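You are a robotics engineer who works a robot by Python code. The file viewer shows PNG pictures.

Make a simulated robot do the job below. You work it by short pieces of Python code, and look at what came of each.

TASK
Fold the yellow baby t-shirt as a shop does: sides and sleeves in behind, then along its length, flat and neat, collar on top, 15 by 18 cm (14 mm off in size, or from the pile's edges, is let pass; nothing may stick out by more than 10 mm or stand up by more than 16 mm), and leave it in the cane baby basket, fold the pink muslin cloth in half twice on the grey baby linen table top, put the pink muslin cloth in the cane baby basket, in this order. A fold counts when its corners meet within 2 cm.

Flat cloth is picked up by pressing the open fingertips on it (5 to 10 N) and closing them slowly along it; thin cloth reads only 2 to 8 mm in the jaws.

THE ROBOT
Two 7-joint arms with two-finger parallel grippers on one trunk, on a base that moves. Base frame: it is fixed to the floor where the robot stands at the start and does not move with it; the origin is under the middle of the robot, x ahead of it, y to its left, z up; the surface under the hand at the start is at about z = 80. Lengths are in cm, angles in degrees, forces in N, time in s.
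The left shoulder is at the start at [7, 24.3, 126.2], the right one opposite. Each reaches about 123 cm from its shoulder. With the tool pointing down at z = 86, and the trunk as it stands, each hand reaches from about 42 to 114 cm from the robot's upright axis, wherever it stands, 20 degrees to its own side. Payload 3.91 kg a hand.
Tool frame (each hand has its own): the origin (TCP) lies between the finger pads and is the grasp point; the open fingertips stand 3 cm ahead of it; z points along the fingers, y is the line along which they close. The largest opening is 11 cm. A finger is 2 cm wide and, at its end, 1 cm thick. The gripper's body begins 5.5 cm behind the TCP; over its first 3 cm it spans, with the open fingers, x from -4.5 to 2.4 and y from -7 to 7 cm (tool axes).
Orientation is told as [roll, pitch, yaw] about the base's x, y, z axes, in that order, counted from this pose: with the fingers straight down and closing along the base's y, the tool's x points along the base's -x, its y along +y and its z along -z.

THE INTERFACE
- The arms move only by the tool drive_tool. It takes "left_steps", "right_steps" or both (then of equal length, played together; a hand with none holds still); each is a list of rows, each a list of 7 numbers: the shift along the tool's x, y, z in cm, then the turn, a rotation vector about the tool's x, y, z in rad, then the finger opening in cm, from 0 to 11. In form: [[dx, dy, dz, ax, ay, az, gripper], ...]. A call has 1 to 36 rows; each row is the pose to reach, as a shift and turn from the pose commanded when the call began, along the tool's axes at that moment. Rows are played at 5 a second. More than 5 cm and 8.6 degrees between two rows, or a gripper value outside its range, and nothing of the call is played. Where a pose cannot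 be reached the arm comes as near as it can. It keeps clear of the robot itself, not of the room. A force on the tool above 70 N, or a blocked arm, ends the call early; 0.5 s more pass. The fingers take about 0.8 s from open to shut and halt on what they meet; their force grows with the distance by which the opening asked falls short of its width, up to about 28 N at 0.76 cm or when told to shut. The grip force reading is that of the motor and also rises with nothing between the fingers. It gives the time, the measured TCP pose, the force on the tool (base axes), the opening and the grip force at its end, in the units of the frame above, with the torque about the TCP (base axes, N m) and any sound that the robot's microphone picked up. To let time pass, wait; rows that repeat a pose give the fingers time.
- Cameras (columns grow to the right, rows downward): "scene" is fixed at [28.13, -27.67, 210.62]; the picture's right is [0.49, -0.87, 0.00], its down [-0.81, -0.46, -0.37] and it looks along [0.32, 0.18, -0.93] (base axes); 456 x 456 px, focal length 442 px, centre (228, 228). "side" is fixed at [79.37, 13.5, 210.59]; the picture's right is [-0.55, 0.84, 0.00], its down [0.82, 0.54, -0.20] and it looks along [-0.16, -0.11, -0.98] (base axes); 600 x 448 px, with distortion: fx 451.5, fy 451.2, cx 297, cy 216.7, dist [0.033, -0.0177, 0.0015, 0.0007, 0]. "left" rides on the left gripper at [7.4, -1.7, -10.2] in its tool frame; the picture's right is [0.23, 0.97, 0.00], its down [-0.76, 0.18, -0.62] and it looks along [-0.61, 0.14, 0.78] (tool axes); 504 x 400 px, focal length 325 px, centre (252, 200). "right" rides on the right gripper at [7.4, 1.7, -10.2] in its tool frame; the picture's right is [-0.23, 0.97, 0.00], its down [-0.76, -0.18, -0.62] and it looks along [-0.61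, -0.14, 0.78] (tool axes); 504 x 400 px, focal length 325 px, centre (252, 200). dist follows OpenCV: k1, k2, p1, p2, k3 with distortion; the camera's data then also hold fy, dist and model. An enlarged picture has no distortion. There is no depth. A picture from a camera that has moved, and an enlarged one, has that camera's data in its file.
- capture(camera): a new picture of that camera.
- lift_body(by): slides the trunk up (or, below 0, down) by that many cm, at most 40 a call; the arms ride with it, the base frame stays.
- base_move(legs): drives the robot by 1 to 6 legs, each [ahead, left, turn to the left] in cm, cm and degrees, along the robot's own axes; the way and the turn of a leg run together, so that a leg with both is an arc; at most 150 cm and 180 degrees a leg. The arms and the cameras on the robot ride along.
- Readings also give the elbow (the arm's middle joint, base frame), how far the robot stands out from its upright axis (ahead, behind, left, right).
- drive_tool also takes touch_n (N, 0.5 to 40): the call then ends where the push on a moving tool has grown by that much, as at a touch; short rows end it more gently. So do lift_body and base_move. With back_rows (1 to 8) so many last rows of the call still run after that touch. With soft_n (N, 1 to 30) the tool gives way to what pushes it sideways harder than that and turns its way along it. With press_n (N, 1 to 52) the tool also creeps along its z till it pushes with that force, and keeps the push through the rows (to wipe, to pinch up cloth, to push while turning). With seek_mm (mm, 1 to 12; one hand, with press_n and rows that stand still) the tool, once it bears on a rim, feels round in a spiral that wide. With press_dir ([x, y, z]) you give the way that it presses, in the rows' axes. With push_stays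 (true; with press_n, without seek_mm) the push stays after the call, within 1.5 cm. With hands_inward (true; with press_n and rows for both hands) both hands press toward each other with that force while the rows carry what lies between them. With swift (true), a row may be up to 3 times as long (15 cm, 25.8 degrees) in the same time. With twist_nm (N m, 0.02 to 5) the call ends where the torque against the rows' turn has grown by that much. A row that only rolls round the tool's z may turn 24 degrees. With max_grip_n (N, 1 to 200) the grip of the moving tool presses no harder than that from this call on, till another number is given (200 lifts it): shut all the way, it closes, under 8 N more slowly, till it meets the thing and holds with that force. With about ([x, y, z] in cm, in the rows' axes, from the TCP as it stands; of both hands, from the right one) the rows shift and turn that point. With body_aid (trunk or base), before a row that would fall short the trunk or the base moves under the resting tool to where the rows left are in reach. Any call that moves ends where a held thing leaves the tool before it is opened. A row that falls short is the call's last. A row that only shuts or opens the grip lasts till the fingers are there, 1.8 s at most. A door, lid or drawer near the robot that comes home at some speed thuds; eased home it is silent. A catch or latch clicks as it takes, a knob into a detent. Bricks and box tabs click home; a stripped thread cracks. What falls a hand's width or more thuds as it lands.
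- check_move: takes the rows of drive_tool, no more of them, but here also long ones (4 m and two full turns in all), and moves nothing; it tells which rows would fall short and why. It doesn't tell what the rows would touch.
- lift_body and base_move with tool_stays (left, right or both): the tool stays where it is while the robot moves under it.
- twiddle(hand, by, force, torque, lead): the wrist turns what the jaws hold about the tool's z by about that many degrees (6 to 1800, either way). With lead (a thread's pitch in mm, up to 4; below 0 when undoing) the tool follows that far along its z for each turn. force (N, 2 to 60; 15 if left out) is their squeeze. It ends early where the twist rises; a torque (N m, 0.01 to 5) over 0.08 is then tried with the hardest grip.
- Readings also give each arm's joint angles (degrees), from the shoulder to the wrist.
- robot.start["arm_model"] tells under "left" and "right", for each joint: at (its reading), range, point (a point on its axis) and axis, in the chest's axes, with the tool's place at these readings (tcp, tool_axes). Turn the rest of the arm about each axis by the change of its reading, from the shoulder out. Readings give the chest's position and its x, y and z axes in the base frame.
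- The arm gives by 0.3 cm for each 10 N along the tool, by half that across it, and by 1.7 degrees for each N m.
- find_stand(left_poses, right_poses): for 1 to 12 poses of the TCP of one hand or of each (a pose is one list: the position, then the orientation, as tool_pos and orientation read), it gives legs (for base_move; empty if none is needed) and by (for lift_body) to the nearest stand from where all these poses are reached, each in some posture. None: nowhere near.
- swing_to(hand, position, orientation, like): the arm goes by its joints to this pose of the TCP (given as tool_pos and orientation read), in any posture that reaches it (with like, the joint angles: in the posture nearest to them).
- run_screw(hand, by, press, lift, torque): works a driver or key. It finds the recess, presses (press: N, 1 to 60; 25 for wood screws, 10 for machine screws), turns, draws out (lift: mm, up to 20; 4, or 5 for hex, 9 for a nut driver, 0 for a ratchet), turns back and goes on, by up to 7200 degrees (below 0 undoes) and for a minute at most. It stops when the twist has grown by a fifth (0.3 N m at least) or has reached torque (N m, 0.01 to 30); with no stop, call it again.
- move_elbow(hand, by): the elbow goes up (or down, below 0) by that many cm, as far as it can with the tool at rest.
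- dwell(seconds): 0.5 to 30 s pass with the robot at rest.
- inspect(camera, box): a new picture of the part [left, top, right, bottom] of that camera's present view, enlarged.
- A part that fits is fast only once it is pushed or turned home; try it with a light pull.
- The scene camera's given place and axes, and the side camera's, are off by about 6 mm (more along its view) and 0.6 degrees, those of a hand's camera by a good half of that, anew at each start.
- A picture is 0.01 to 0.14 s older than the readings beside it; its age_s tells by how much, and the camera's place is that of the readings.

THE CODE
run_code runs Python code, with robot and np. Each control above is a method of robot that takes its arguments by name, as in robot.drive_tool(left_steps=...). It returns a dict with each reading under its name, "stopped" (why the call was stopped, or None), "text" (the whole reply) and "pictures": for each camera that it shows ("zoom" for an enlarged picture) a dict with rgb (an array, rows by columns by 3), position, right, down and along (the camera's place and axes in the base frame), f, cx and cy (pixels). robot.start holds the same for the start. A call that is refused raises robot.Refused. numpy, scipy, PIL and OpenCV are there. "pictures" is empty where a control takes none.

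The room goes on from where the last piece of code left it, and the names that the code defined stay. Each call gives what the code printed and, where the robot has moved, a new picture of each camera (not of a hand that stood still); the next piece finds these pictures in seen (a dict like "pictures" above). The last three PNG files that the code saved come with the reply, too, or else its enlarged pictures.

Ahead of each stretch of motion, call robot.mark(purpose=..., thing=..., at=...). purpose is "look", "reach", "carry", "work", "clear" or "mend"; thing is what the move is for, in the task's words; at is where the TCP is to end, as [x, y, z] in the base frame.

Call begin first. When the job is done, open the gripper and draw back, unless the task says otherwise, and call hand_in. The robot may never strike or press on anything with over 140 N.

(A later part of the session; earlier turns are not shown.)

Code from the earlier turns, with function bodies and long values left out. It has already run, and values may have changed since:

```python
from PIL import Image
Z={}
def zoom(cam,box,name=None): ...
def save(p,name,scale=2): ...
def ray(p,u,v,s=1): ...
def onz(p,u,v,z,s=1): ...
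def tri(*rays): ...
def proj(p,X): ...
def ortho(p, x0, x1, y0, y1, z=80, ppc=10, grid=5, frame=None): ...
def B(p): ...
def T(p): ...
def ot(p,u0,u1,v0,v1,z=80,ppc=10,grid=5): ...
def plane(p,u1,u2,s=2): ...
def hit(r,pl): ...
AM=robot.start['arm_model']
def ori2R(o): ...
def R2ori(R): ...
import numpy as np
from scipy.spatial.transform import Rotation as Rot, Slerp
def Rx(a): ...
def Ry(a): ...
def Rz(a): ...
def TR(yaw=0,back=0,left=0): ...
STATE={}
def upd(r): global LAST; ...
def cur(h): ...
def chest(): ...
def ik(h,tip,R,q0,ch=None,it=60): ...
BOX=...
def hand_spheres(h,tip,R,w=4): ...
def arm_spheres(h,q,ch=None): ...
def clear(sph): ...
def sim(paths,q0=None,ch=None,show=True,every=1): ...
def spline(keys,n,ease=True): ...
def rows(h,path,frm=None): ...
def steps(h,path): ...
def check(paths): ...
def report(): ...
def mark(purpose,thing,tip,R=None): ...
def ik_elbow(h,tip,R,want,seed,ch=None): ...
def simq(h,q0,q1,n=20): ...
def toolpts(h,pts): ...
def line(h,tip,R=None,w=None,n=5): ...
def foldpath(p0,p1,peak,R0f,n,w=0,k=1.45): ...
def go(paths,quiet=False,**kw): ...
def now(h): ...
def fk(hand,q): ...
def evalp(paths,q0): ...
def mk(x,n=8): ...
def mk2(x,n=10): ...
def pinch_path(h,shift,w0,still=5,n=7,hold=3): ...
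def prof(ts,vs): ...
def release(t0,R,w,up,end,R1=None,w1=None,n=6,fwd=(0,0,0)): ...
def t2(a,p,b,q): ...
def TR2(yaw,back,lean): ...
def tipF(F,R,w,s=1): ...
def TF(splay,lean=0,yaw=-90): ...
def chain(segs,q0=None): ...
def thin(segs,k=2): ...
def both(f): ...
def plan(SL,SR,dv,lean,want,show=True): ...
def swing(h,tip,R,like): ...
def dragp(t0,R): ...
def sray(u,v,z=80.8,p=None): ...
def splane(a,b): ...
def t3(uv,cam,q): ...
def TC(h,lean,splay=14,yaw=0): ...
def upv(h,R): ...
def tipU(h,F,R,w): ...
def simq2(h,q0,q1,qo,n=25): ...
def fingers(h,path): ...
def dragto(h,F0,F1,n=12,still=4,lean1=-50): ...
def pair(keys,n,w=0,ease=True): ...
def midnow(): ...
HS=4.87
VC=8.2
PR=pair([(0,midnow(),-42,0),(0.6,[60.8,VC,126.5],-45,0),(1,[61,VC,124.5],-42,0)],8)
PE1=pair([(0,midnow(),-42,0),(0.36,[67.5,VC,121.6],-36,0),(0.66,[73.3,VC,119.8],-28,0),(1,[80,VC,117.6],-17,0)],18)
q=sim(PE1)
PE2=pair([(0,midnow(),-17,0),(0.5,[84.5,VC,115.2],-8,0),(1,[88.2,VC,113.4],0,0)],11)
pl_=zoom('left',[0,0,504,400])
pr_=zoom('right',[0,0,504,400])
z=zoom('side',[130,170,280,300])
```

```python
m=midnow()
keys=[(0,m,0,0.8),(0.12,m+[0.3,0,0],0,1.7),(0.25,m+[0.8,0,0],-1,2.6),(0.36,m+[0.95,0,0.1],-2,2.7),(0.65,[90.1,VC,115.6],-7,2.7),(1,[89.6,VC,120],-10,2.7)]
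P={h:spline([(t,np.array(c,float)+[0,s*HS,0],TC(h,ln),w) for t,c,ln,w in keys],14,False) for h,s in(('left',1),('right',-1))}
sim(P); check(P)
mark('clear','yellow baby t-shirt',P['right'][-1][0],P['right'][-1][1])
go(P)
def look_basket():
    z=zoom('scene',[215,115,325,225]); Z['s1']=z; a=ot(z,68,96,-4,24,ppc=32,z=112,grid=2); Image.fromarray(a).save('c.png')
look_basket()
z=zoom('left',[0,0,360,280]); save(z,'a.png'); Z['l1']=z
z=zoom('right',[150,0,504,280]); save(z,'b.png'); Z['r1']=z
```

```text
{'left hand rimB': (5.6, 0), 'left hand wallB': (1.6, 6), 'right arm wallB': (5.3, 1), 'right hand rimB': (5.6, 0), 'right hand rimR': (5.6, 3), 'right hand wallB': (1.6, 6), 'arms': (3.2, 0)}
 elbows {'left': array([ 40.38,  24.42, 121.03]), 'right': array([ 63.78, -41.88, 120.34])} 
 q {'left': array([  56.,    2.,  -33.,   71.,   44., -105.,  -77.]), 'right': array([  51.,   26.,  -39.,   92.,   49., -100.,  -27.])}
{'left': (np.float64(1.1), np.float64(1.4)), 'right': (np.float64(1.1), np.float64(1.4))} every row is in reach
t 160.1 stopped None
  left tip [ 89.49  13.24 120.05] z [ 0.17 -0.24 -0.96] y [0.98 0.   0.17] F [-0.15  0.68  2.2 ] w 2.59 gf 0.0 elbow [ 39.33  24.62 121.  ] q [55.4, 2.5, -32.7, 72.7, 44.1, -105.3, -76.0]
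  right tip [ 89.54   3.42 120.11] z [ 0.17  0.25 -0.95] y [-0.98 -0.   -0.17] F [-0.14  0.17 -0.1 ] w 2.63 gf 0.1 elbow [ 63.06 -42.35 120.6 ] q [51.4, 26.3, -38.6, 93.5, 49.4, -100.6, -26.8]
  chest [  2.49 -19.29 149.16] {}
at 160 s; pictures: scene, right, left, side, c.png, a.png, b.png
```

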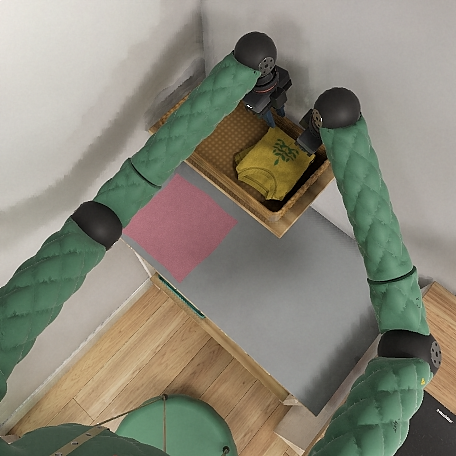

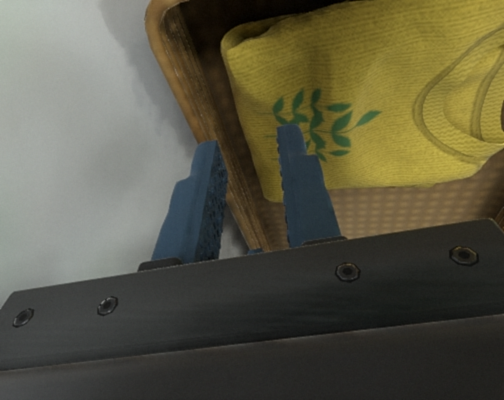

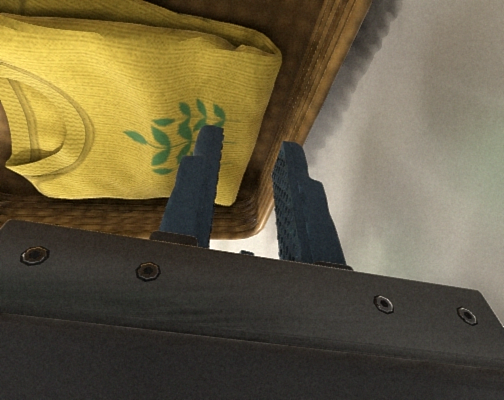

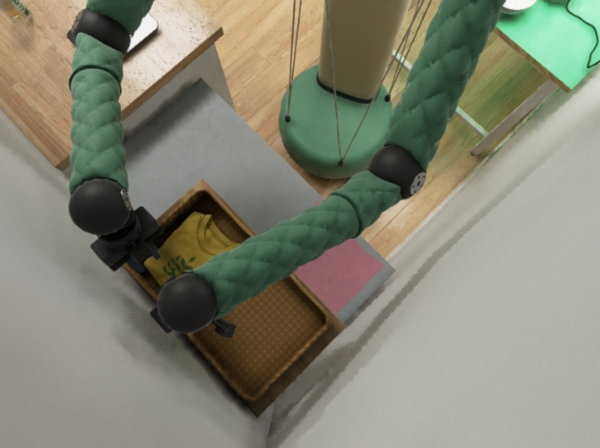

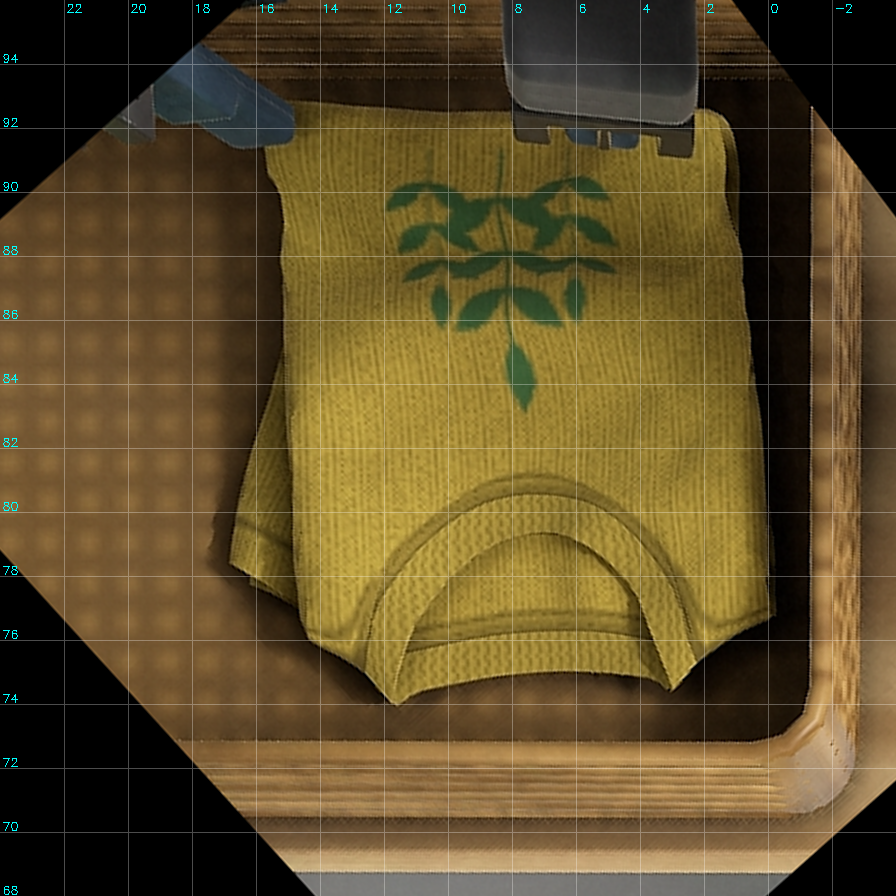

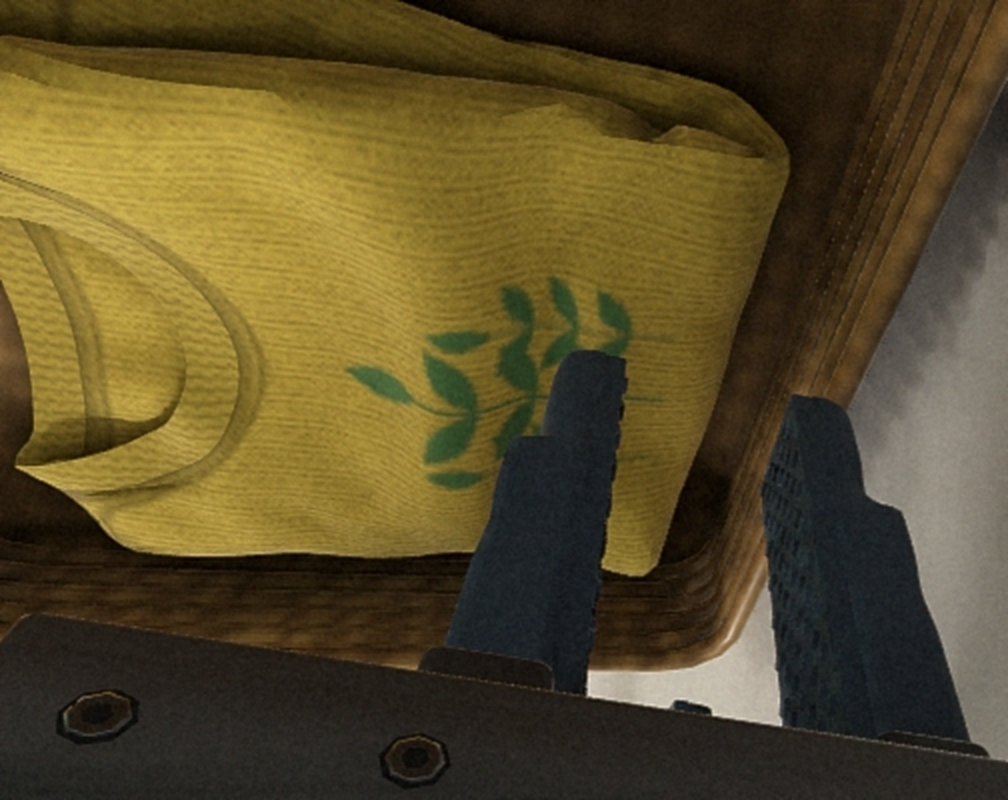

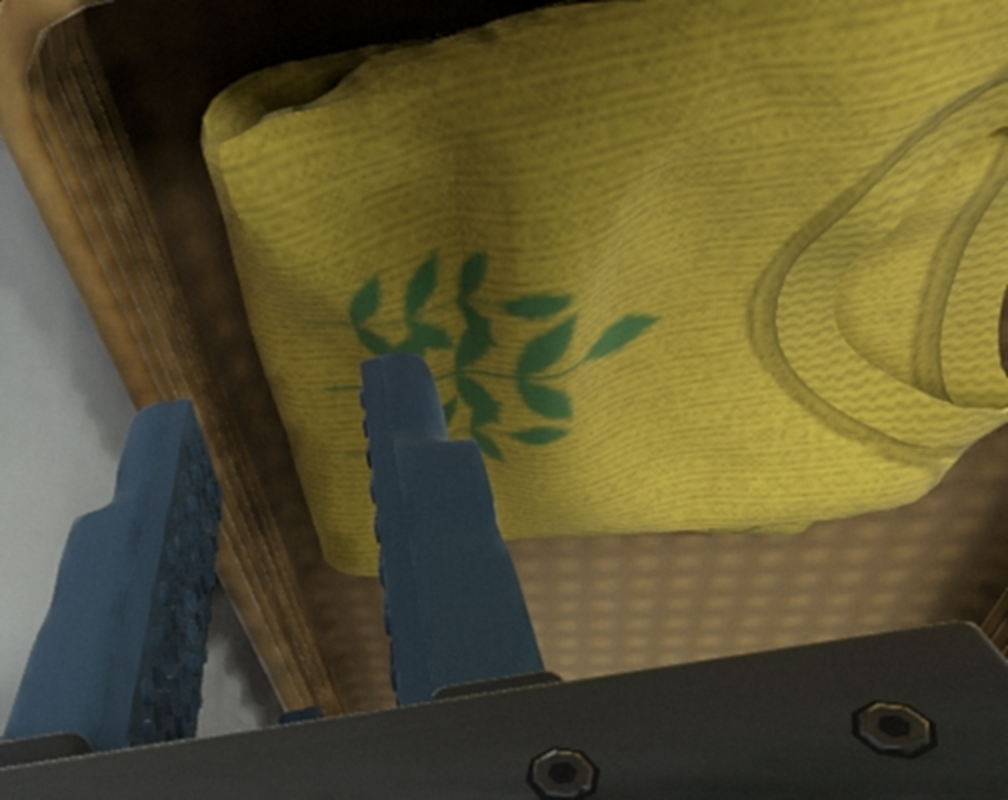

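```python
import inspect as _i
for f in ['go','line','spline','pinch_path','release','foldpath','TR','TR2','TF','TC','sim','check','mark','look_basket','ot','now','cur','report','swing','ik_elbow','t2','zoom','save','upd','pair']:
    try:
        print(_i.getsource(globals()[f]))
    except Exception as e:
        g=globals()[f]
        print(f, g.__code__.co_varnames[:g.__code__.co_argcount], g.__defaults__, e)
print(BOX)
look_basket()
```

```text
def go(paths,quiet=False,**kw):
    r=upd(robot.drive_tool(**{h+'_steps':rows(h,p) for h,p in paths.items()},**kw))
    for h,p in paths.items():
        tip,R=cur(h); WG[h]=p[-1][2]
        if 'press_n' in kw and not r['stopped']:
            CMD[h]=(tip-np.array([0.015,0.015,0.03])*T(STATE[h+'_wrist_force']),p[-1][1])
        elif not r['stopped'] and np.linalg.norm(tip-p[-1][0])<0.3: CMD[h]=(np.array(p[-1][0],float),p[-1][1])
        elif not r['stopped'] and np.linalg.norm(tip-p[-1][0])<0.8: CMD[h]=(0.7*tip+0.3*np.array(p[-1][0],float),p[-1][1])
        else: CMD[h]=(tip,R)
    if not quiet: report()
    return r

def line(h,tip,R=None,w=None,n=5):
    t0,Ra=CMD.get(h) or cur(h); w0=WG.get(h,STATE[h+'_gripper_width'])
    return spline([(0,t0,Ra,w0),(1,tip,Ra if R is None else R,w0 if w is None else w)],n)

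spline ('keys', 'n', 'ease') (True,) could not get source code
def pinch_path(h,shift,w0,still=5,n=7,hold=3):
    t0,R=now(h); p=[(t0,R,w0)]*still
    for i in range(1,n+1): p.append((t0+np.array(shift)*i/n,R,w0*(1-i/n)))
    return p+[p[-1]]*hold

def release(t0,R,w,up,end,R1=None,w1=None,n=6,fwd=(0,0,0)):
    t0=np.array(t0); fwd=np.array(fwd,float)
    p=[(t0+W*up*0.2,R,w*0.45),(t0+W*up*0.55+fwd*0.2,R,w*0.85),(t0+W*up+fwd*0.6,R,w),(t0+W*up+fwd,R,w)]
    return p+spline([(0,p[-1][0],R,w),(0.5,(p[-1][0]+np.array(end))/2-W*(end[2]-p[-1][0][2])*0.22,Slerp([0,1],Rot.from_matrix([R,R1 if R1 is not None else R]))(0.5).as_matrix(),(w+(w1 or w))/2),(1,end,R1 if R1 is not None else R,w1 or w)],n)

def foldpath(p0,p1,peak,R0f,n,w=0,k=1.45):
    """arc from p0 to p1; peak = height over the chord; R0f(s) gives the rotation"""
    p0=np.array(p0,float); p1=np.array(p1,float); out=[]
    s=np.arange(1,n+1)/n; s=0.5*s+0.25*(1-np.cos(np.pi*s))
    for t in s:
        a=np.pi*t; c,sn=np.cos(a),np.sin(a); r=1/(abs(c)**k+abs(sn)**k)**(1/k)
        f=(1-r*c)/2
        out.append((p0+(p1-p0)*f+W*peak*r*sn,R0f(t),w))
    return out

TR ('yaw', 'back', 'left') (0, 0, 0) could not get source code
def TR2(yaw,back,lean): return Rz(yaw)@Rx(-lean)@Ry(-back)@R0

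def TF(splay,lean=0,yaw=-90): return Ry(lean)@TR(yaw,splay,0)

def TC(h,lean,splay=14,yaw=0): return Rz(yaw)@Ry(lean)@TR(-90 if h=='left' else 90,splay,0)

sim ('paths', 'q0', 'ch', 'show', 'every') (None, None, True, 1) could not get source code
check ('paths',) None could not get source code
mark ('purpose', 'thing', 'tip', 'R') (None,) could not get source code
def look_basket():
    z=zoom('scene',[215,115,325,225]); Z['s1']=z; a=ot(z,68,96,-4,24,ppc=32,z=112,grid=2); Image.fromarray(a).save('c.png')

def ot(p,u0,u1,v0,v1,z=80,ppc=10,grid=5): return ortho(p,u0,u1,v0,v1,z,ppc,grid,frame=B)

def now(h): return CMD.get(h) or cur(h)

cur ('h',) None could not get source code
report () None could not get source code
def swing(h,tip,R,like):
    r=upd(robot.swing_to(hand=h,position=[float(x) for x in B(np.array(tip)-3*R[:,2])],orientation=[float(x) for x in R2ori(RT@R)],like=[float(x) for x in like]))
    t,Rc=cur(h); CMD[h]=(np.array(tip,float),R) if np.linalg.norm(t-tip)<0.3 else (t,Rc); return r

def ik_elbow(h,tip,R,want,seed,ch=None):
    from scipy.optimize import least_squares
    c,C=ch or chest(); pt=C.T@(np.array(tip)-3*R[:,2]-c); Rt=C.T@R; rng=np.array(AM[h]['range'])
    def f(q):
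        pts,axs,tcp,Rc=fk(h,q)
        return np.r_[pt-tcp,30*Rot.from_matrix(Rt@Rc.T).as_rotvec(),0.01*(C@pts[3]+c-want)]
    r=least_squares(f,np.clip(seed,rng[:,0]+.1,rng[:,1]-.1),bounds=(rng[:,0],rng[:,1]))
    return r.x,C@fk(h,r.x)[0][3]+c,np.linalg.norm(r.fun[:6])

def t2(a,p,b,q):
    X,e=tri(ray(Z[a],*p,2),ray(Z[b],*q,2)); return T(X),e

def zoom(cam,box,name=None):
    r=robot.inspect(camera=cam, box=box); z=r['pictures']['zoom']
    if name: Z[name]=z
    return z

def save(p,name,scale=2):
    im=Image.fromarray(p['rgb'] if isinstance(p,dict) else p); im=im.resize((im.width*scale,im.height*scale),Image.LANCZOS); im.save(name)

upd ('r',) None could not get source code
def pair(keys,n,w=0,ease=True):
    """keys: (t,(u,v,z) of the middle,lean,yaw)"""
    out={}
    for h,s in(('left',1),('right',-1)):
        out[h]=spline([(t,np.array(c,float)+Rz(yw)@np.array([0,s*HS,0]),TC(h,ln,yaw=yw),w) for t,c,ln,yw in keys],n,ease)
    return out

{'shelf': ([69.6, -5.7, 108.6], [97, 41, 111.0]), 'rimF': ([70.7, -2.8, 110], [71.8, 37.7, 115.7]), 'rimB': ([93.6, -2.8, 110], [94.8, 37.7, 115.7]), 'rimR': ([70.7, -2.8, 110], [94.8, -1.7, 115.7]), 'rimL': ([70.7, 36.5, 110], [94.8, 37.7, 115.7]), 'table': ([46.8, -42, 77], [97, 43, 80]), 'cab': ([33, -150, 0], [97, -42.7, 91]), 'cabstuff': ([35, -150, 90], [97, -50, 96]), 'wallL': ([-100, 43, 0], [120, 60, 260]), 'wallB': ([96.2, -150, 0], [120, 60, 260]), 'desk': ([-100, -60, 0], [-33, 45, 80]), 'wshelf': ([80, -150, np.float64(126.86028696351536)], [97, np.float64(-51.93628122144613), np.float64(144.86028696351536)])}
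at 160 s; pictures: c.png
```

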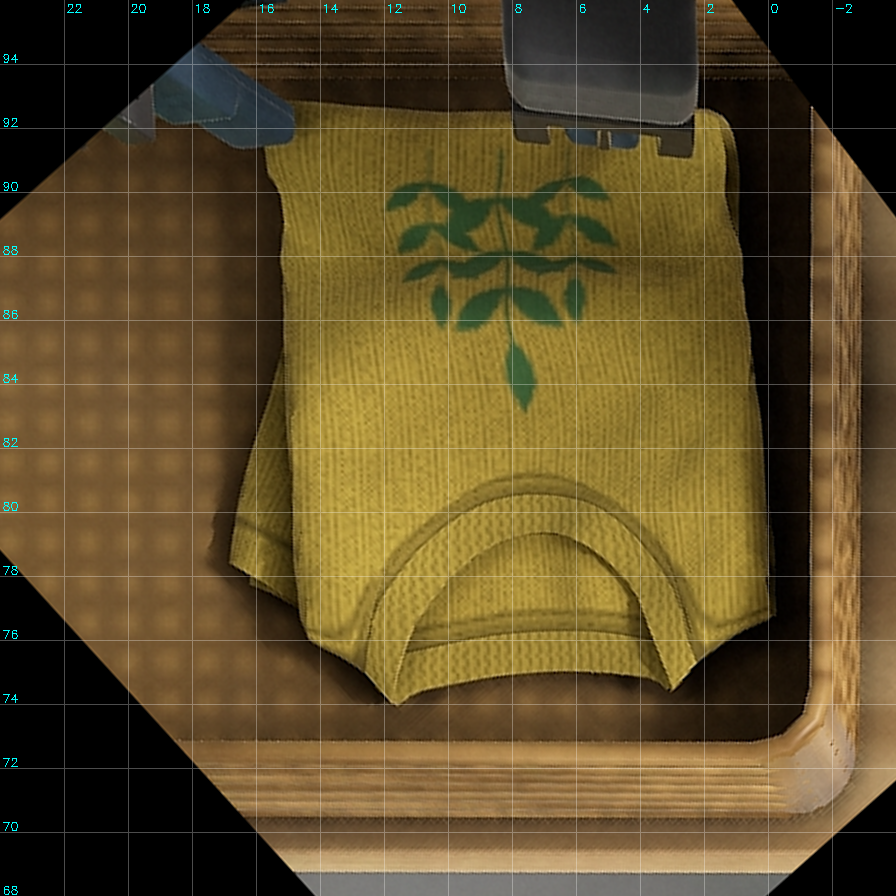

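```python
z=zoom('side',[150,290,270,400]); Z['s2']=z
a=ot(z,68,96,-4,24,ppc=32,z=111.5,grid=2); Image.fromarray(a).save('a.png')
for h,n in(('left','b.png'),('right','c.png')):
    p=robot.capture(camera=h)['pictures'][h]; Z[h]=p; save(p,n)
report()
```

```text
t 160.1 stopped None
  left tip [ 89.49  13.24 120.05] z [ 0.17 -0.24 -0.96] y [0.98 0.   0.17] F [-0.15  0.68  2.2 ] w 2.59 gf 0.0 elbow [ 39.33  24.62 121.  ] q [55.4, 2.5, -32.7, 72.7, 44.1, -105.3, -76.0]
  right tip [ 89.54   3.42 120.11] z [ 0.17  0.25 -0.95] y [-0.98 -0.   -0.17] F [-0.14  0.17 -0.1 ] w 2.63 gf 0.1 elbow [ 63.06 -42.35 120.6 ] q [51.4, 26.3, -38.6, 93.5, 49.4, -100.6, -26.8]
  chest [  2.49 -19.29 149.16] {}
at 160 s; pictures: a.png, b.png, c.png
```

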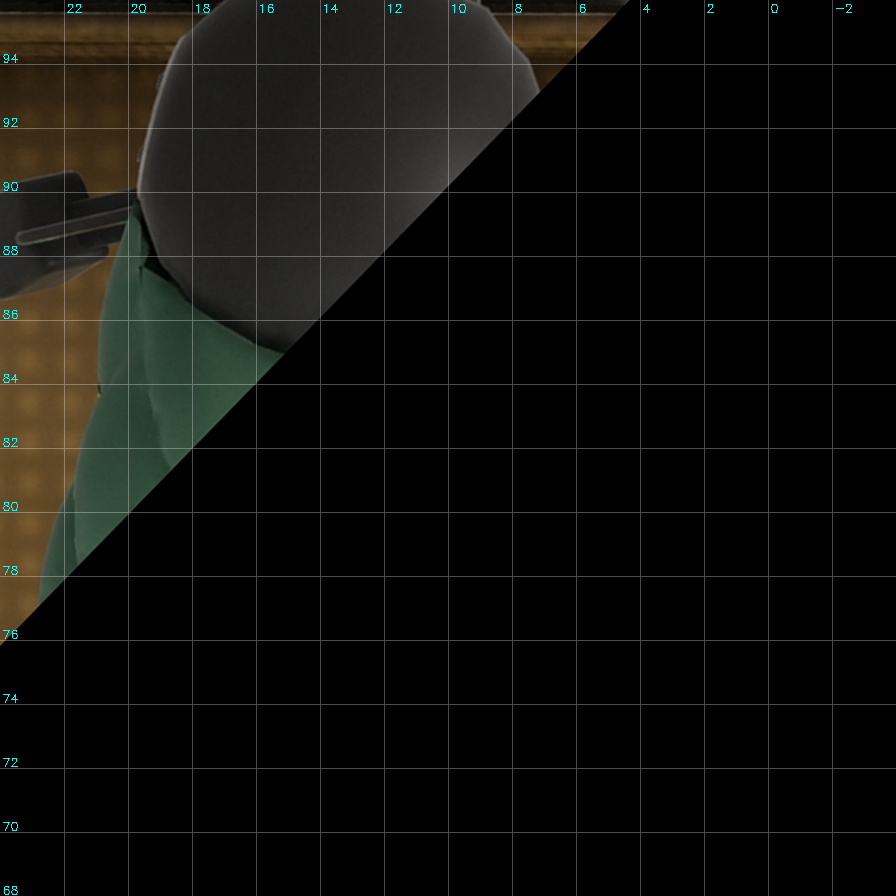

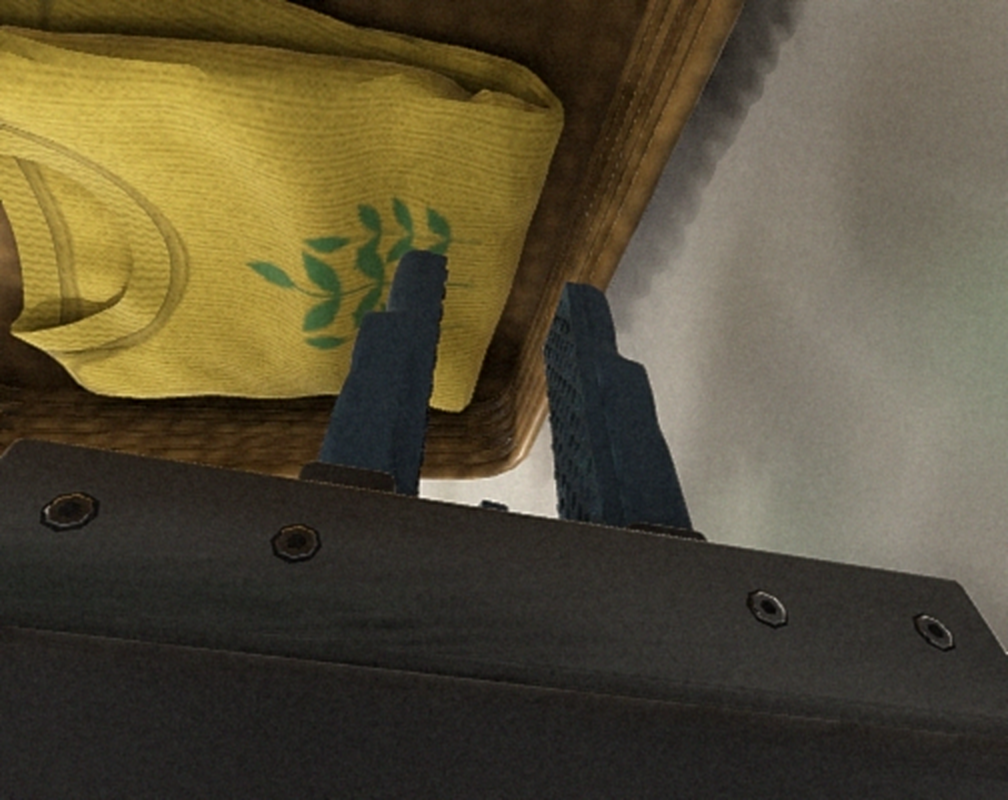

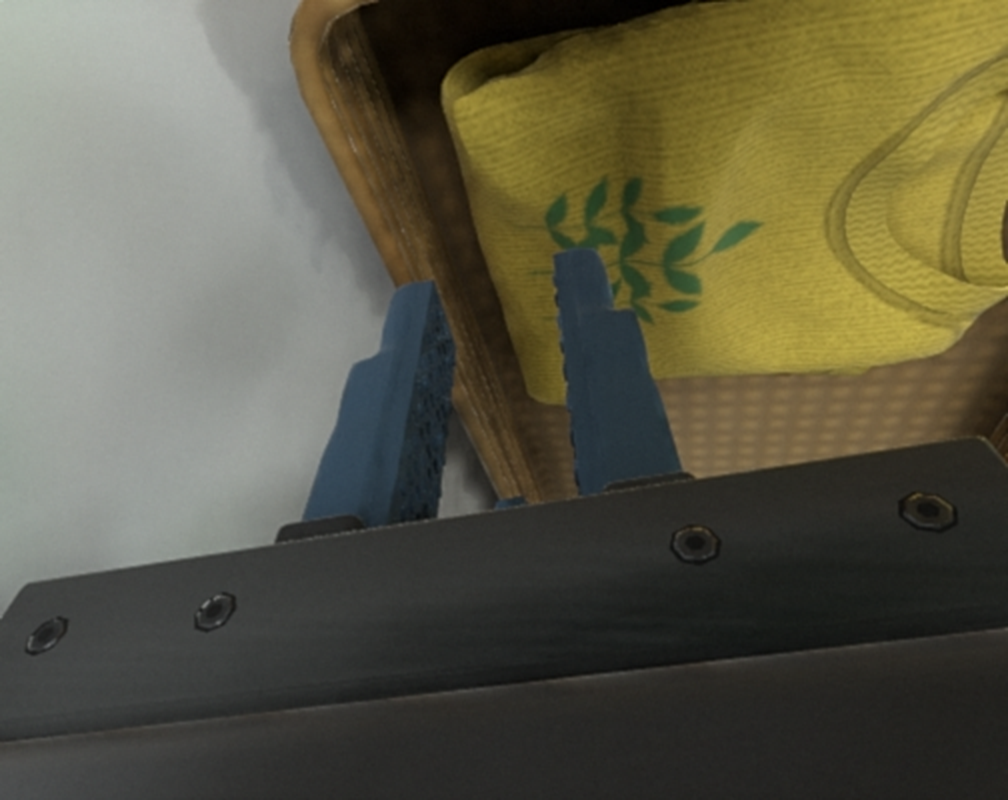

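```python
tl,Rl=now('left'); tr_,Rr=now('right')
PL=spline([(0,tl,Rl,2.6),(0.55,(82.5,17.8,117.5),TC('left',-4),2.2),(1,(80.3,19.0,112.2),TC('left',0),2.0)],8)
PR=spline([(0,tr_,Rr,2.6),(0.6,(77.5,4.5,117.8),TC('right',-4),1.0),(1,(75.1,5.0,113.0),TC('right',0),0.0)],8)
o=sim({'left':PL,'right':PR})
print(check({'left':PL,'right':PR}))
```

```text
{'left hand rimF': (5.6, 7), 'left hand wallB': (3.8, 0), 'right hand rimF': (5.2, 7), 'right hand rimR': (5.9, 7), 'right hand wallB': (4.7, 0), 'arms': (4.0, 0)}
 elbows {'left': array([ 33.78,  28.62, 115.53]), 'right': array([ 58.5 , -42.66, 113.36])} 
 q {'left': array([  48.,    9.,  -32.,   78.,   47., -112.,  -76.]), 'right': array([  42.,   24.,  -39.,  103.,   52., -104.,  -16.])}
{'left': (np.float64(2.4), np.float64(1.6)), 'right': (np.float64(3.1), np.float64(1.6))} every row is in reach
None
at 160 s; pictures: scene, side
```

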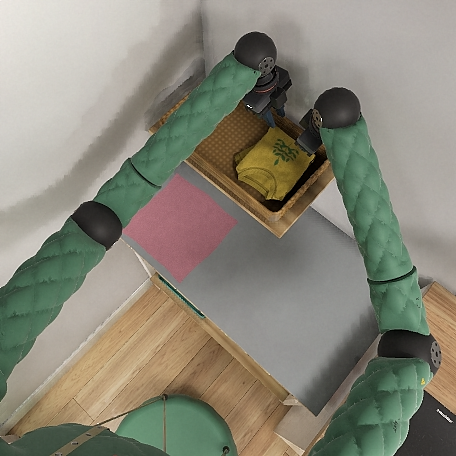

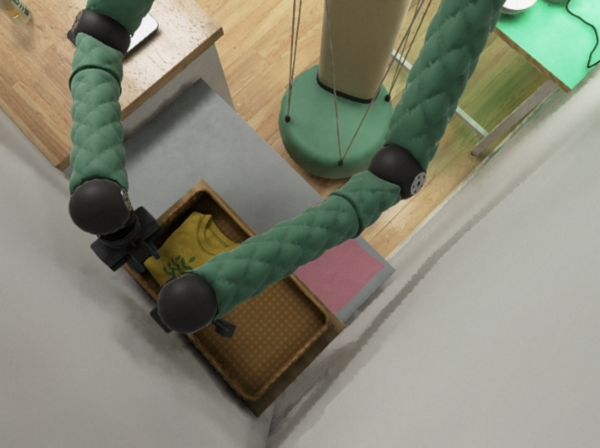

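```python
mark('mend','hem corner of the yellow baby t-shirt',PL[-1][0],PL[-1][1])
r=go({'left':PL,'right':PR})
for h,n in(('left','a.png'),('right','b.png')):
    p=robot.capture(camera=h)['pictures'][h]; Z[h]=p
    Image.fromarray(ot(p,68,96,-4,24,ppc=32,z=111.4,grid=2)).save(n)
look_basket()
```

```text
t 162.0 stopped stopped in row 8 (left hand): the arm was blocked (forearm on something outside); the commanded pose is now the measured one
  left tip [ 80.88  18.66 114.99] z [ 0.03 -0.24 -0.97] y [ 1.   -0.    0.03] F [0.34 0.79 2.2 ] w 2.02 gf 0.0 elbow [ 32.87  35.38 121.6 ] q [55.5, 16.5, -45.6, 80.2, 61.2, -104.4, -68.6]
  right tip [ 75.76   4.94 115.95] z [ 0.04  0.24 -0.97] y [-1.    0.   -0.04] F [ 0.01  0.41 -0.2 ] w 0.0 gf 0.0 elbow [ 61.33 -45.18 118.5 ] q [47.7, 28.9, -45.8, 105.6, 56.8, -101.0, -11.6]
  chest [  2.34 -19.27 149.19] {}
at 162 s; pictures: scene, right, left, side, a.png, b.png, c.png
```

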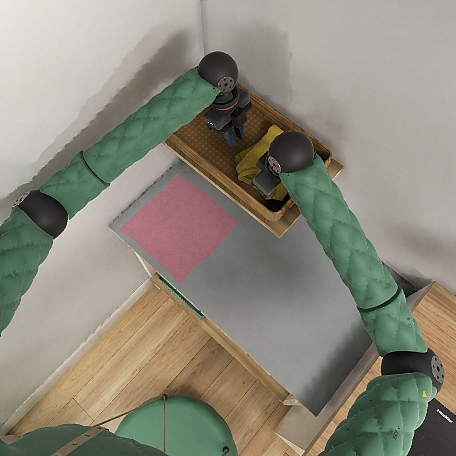

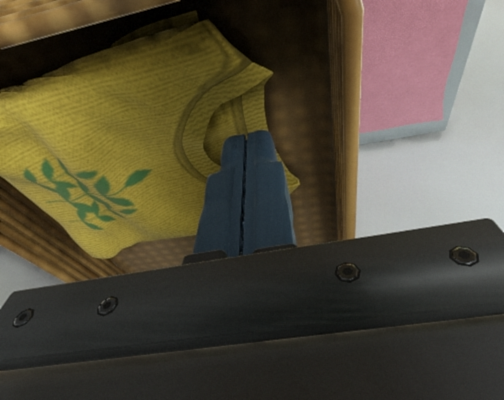

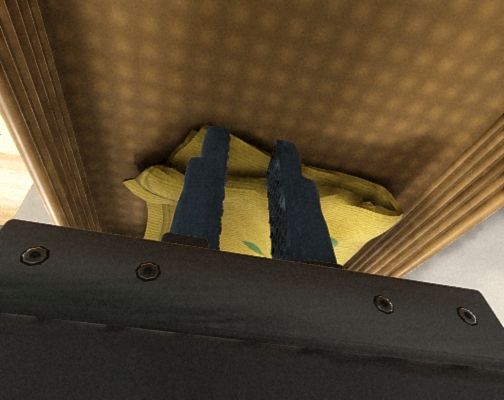

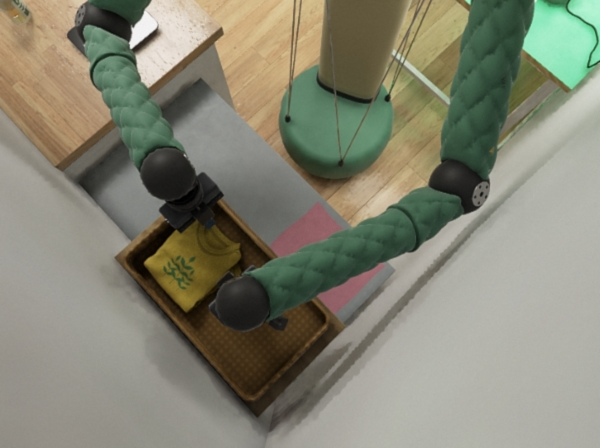

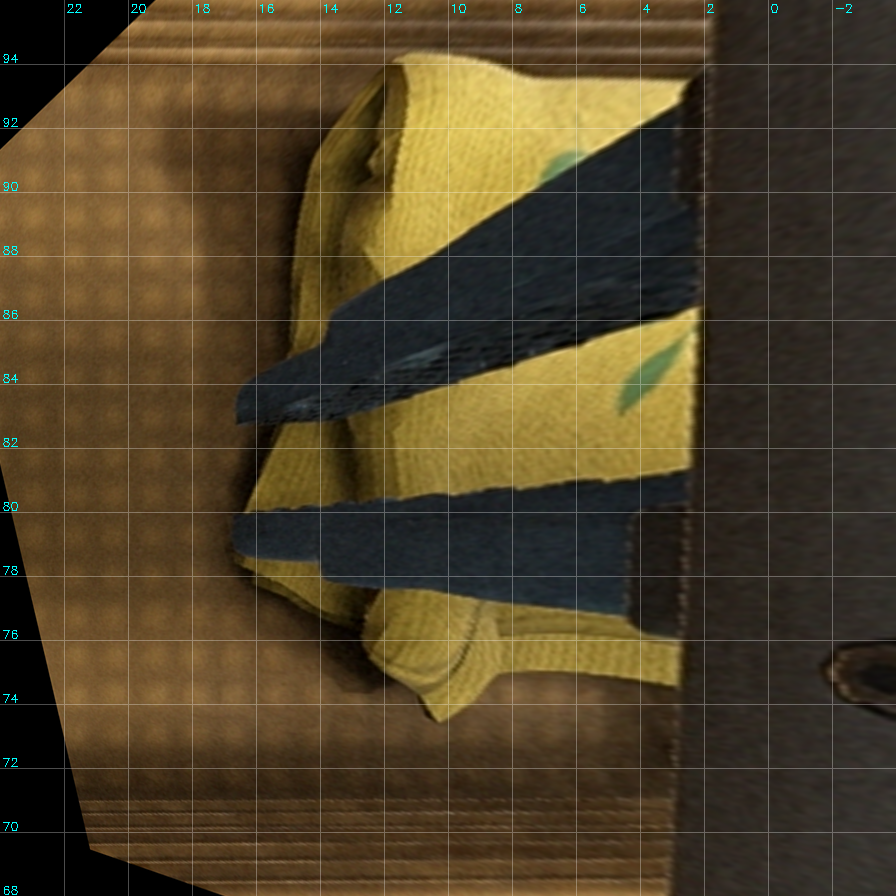

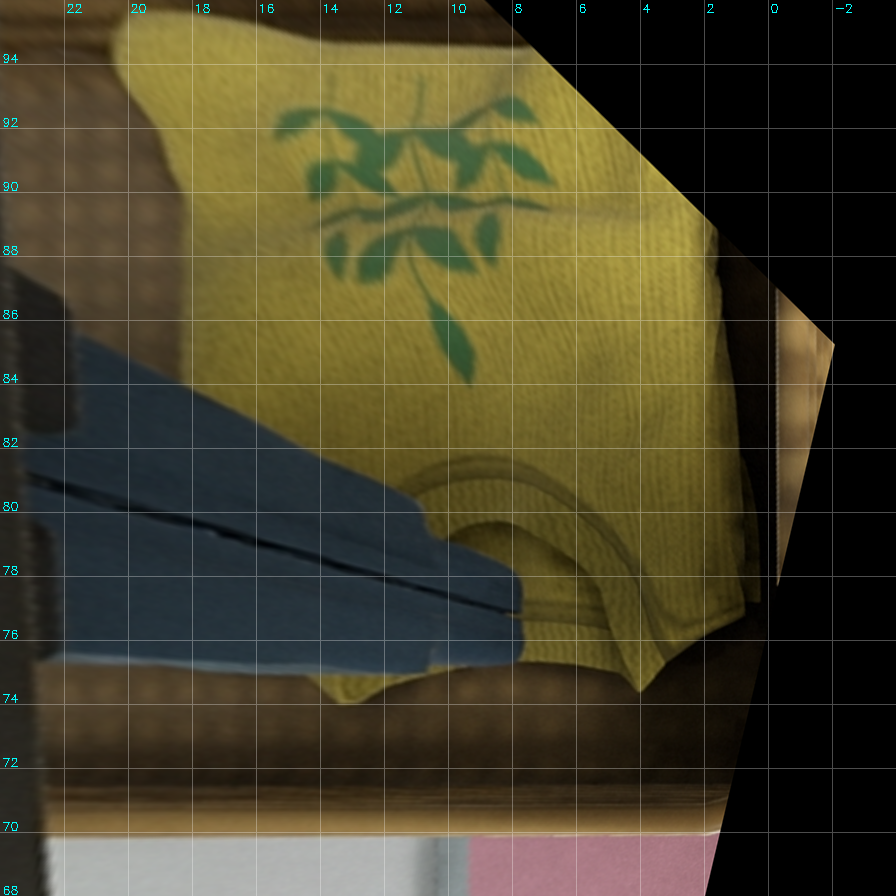

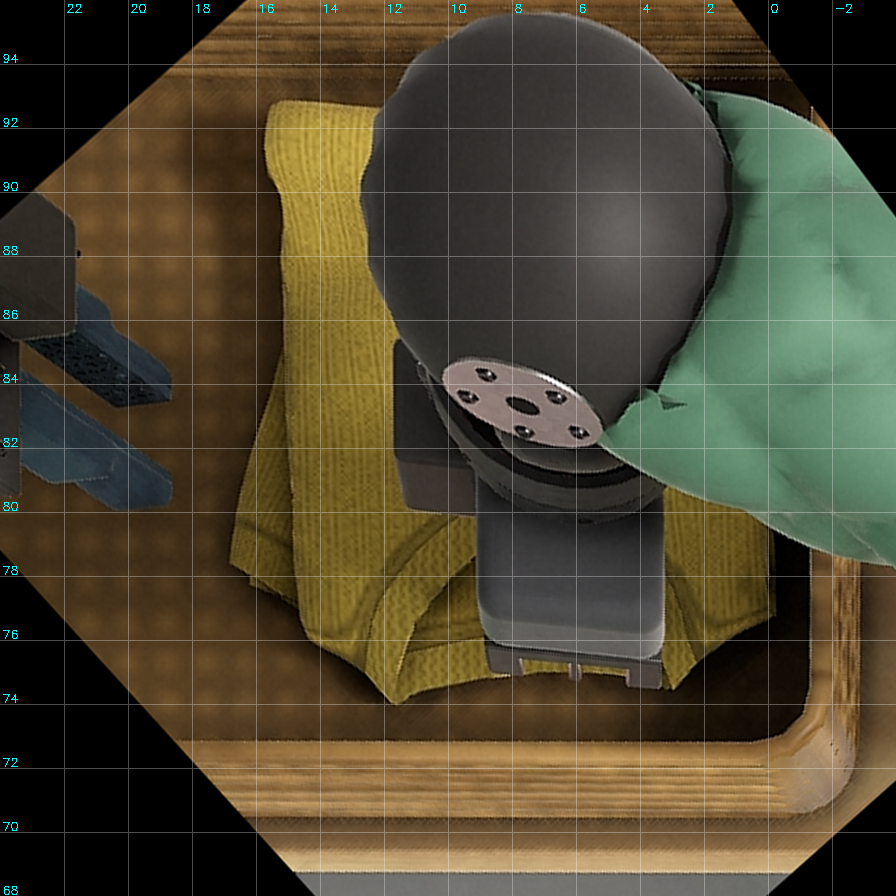

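```python
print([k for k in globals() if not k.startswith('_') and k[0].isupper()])
z=zoom('left',[110,90,420,260],'l1'); print(z['rgb'].shape); save(z,'a.png')
z=zoom('right',[0,0,320,270],'r1'); print(z['rgb'].shape); save(z,'b.png')
for h in('left','right'): print(h,T(Z[h]['position']))
q=np.array(STATE['left_joint_angles'] if 'left_joint_angles' in STATE else STATE[[k for k in STATE if 'left' in k and 'joint' in k][0]])
print(STATE.keys())
tip,R=cur('left')
for wz in(121,118,115,112,109,106,103):
    best=None
    for wv in np.arange(40,5,-1.):
        qq,e,err=ik_elbow('left',tip,R,np.array([35,wv,wz]),q)
        if best is None or abs(e[2]-wz)<abs(best[1][2]-wz): best=(qq,e,err)
    print(wz,best[0].round(),best[1].round(1),round(best[2],2))
print(AM['left']['range'])
```

```text
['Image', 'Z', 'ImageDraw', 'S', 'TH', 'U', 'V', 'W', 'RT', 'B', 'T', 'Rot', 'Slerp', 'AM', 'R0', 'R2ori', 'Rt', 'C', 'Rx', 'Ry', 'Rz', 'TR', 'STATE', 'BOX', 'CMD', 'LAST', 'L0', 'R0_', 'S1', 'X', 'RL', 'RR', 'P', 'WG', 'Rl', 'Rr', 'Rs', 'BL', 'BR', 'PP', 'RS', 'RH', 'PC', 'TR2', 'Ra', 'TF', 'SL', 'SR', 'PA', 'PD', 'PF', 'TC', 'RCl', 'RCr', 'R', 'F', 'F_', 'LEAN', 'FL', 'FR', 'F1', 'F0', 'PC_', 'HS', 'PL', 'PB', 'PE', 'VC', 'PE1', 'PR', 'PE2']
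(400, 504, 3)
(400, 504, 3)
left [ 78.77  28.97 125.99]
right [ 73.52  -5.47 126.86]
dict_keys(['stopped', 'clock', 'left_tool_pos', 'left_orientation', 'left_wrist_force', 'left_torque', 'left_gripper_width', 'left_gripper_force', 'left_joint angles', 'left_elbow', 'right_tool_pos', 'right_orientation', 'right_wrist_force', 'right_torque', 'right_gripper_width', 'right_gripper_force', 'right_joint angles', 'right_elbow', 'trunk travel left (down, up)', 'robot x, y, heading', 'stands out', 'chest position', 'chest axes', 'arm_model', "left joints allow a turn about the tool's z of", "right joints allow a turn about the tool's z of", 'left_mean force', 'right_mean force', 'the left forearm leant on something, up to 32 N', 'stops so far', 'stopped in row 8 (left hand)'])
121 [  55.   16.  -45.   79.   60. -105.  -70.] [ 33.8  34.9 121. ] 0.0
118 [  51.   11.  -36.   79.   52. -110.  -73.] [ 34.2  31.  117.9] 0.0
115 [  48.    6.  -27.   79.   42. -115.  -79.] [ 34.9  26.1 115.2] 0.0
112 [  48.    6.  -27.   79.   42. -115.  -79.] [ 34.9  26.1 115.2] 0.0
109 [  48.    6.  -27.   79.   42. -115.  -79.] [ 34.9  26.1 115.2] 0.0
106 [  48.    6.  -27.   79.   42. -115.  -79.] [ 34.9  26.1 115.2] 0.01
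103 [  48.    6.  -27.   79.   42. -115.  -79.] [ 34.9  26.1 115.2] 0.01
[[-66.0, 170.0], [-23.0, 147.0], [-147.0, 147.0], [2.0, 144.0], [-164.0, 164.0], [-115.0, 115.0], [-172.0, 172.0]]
at 162 s; pictures: a.png, b.png
```

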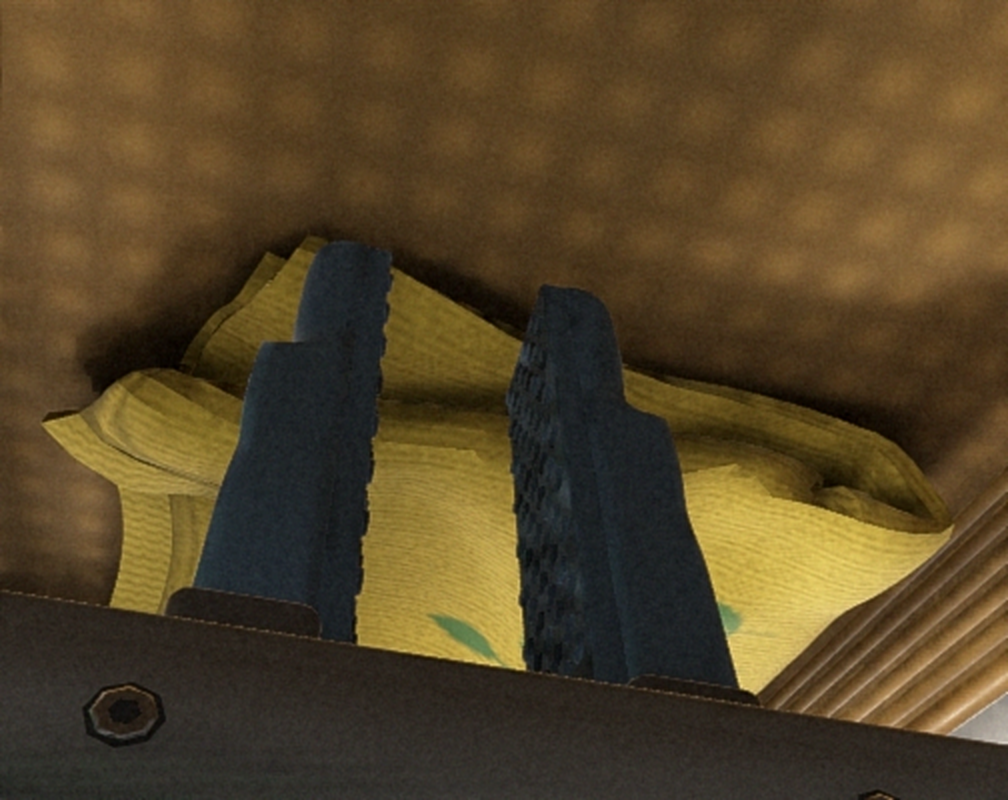

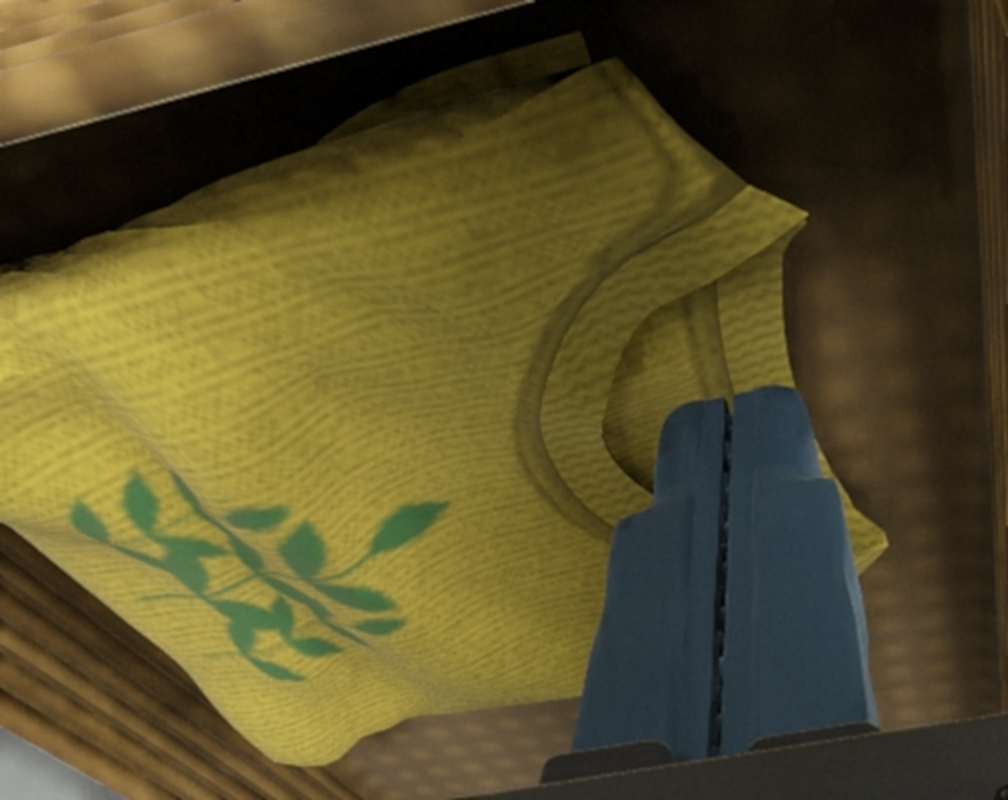

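```python
from scipy.optimize import least_squares
def jq(h): return np.array(STATE[h+'_joint angles'],float)
def pred(h,path,q0=None,ch=None,margin=10.5,sub=2,start=None):
    c,C_=ch or chest(); rng=np.array(AM[h]['range'],float); q=jq(h) if q0 is None else np.array(q0,float)
    out=[]
    for tip,R,w in path:
        pt=C_.T@(np.array(tip)-3*R[:,2]-c); Rt_=C_.T@R; qp=q.copy()
        def f(x):
            pts,axs,tcp,Rc=fk(h,x)
            ex=np.maximum(0,rng[:,0]+margin-x)+np.maximum(0,x-rng[:,1]+margin)
            return np.r_[10*(pt-tcp),300*Rot.from_matrix(Rt_@Rc.T).as_rotvec(),0.02*(x-qp),0.2*ex]
        r=least_squares(f,np.clip(q,rng[:,0]+.1,rng[:,1]-.1),bounds=(rng[:,0],rng[:,1])); q=r.x
        out.append((q.copy(),C_@fk(h,q)[0][3]+c,np.linalg.norm(r.fun[:6])/10))
    return out
for q,e,er in pred('left',PL,[55.4, 2.5, -32.7, 72.7, 44.1, -105.3, -76.0]): print(q.round(),e.round(1),round(er,2))
print([p[0].round(1) for p in PL[-3:]])
for q,e,er in pred('right',PR,[51.4, 26.3, -38.6, 93.5, 49.4, -100.6, -26.8])[-3:]: print(q.round(),e.round(1),round(er,2))
print()
q0=jq('left')
for sp in(14,5):
  for ln in(0,-8,-12,-16,-20):
    R=TC('left',ln,splay=sp); tip=np.array([79.8,19,111.2]); row=[]
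    for wv in(33,28,23):
        qq,e,er=ik_elbow('left',tip,R,np.array([33,wv,119-(33-wv)*0.7]),q0); row.append((e.round(0)[1:].tolist(),round(qq[5])))
    print(sp,ln,row)
```

```text
[  56.    5.  -35.   72.   47. -105.  -75.] [ 39.4  26.5 121.3] 0.0
[  56.    8.  -38.   74.   52. -105.  -73.] [ 38.1  29.2 121.5] 0.0
[  56.   11.  -41.   77.   56. -105.  -71.] [ 36.7  31.7 121.7] 0.0
[  56.   13.  -43.   78.   58. -105.  -70.] [ 35.5  33.5 121.8] 0.0
[  56.   15.  -44.   78.   60. -105.  -70.] [ 34.6  34.5 121.7] 0.0
[  55.   16.  -45.   78.   61. -105.  -70.] [ 33.9  34.9 121.2] 0.0
[  55.   16.  -45.   78.   61. -104.  -70.] [ 33.4  34.9 120.6] 0.0
[  54.   16.  -46.   77.   60. -104.  -70.] [ 33.2  34.8 120.2] 0.0
[array([ 80.9,  18.7, 115. ]), array([ 80.5,  18.9, 113.4]), array([ 80.3,  19. , 112.2])]
[  44.   26.  -41.  104.   54. -104.  -15.] [ 60.1 -43.2 115.6] 0.0
[  43.   26.  -41.  104.   54. -104.  -15.] [ 59.5 -43.3 114.8] 0.0
[  43.   26.  -41.  103.   54. -103.  -15.] [ 59.1 -43.3 114.4] 0.0

14 0 [([34.0, 118.0], -106), ([28.0, 115.0], -112), ([25.0, 113.0], -115)]
14 -8 [([35.0, 117.0], -99), ([29.0, 113.0], -106), ([23.0, 111.0], -111)]
14 -12 [([35.0, 116.0], -96), ([29.0, 112.0], -103), ([23.0, 110.0], -108)]
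14 -16 [([36.0, 116.0], -93), ([30.0, 111.0], -99), ([23.0, 109.0], -105)]
14 -20 [([36.0, 115.0], -89), ([30.0, 111.0], -96), ([23.0, 108.0], -101)]
5 0 [([33.0, 119.0], -108), ([28.0, 115.0], -113), ([26.0, 114.0], -115)]
5 -8 [([34.0, 117.0], -102), ([29.0, 114.0], -107), ([23.0, 111.0], -112)]
5 -12 [([35.0, 117.0], -98), ([29.0, 113.0], -104), ([23.0, 110.0], -109)]
5 -16 [([36.0, 116.0], -95), ([30.0, 112.0], -101), ([24.0, 109.0], -105)]
5 -20 [([36.0, 116.0], -91), ([30.0, 111.0], -97), ([24.0, 108.0], -102)]
at 162 s; pictures: none, as the robot has not moved
```

```python
RLs=TC('left',-15,splay=10); tipL=np.array([79.5,19.0,113.0])
q1,e,er=ik_elbow('left',tipL,RLs,np.array([30,25,110]),jq('left')); print(q1.round(),e.round(1),er)
c,C_=chest(); q0=jq('left')
for s in np.linspace(0,1,9):
    q=q0+(q1-q0)*s; pts,axs,tcp,Rc=fk('left',q); Rw=C_@Rc; print(round(s,2),(C_@tcp+c+3*Rw[:,2]).round(1),(C_@pts[3]+c).round(1))
P1=spline([(0,tipL,RLs,0),(0.4,(79.5,19,111.4),RLs,0),(1,(79.3,15.2,111.4),RLs,0)],5)
for q,e,er in pred('left',P1,q1): print(q.round(),e.round(1),round(er,2))
```

```text
[  40.    6.  -24.   89.   33. -106.  -83.] [ 30.  25. 110.] 1.3893926488404426e-06
0.0 [ 80.3  18.5 115.7] [ 33.5  35.6 121.4]
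0.12 [ 80.5  18.  115.5] [ 33.3  34.4 119.9]
0.25 [ 80.6  17.6 115.3] [ 33.   33.1 118.4]
0.38 [ 80.6  17.4 115. ] [ 32.6  31.8 116.9]
0.5 [ 80.6  17.4 114.7] [ 32.2  30.5 115.4]
0.62 [ 80.5  17.6 114.4] [ 31.8  29.2 114. ]
0.75 [ 80.3  17.9 114. ] [ 31.2  27.8 112.6]
0.88 [ 80.   18.4 113.6] [ 30.6  26.4 111.3]
1.0 [ 79.5  19.  113. ] [ 30.  25. 110.]
[  40.    8.  -27.   89.   35. -105.  -81.] [ 29.5  26.4 110.3] 0.0
[  40.    8.  -27.   89.   35. -104.  -81.] [ 29.2  26.4 110.1] 0.0
[  40.    8.  -27.   89.   35. -104.  -81.] [ 29.2  26.  110. ] 0.0
[  40.    7.  -28.   90.   34. -104.  -80.] [ 29.4  25.2 109.7] 0.0
[  39.    7.  -28.   90.   34. -105.  -79.] [ 29.5  24.6 109.5] 0.0
at 162 s; pictures: none, as the robot has not moved
```

```python
mark('mend','hem corner of the yellow baby t-shirt',(79.5,19,111.4),RLs)
r=swing('left',tipL,RLs,q1); report()
e=T(np.array(STATE['left_elbow']))
if e[1]<30 and not r['stopped']:
    t0,_=now('left')
    pl=[(t0+(np.array([79.5,19,110.9])-t0)*s,RLs,0.0) for s in np.linspace(0,1,9)[1:]]
    t1,R1=now('right'); pr=spline([(0,t1,R1,0),(1,(75.1,5.2,113.3),TC('right',0),0)],8)
    r=go({'left':pl,'right':pr},touch_n=1.5)
    print(r['text'][:600])
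z=zoom('left',[110,60,420,280],'l1'); save(z,'a.png')
```

```text
t 163.7 stopped stopped (left hand): the arm was blocked; the commanded pose is now the measured one
  left tip [ 80.82  18.5  114.92] z [ 0.06 -0.23 -0.97] y [ 1.   -0.    0.06] F [0.16 0.65 2.1 ] w 2.02 gf 0.0 elbow [ 32.54  34.08 119.9 ] q [53.3, 15.2, -42.2, 81.5, 57.5, -105.4, -69.8]
  right tip [ 75.79   4.98 116.  ] z [ 0.04  0.24 -0.97] y [-1.    0.   -0.04] F [-0.08 -0.12  0.  ] w 0.0 gf 0.1 elbow [ 61.35 -45.28 118.5 ] q [47.7, 29.0, -45.7, 105.7, 56.9, -101.1, -11.6]
  chest [  2.37 -19.14 149.16] {}
at 164 s; pictures: scene, side, a.png
```

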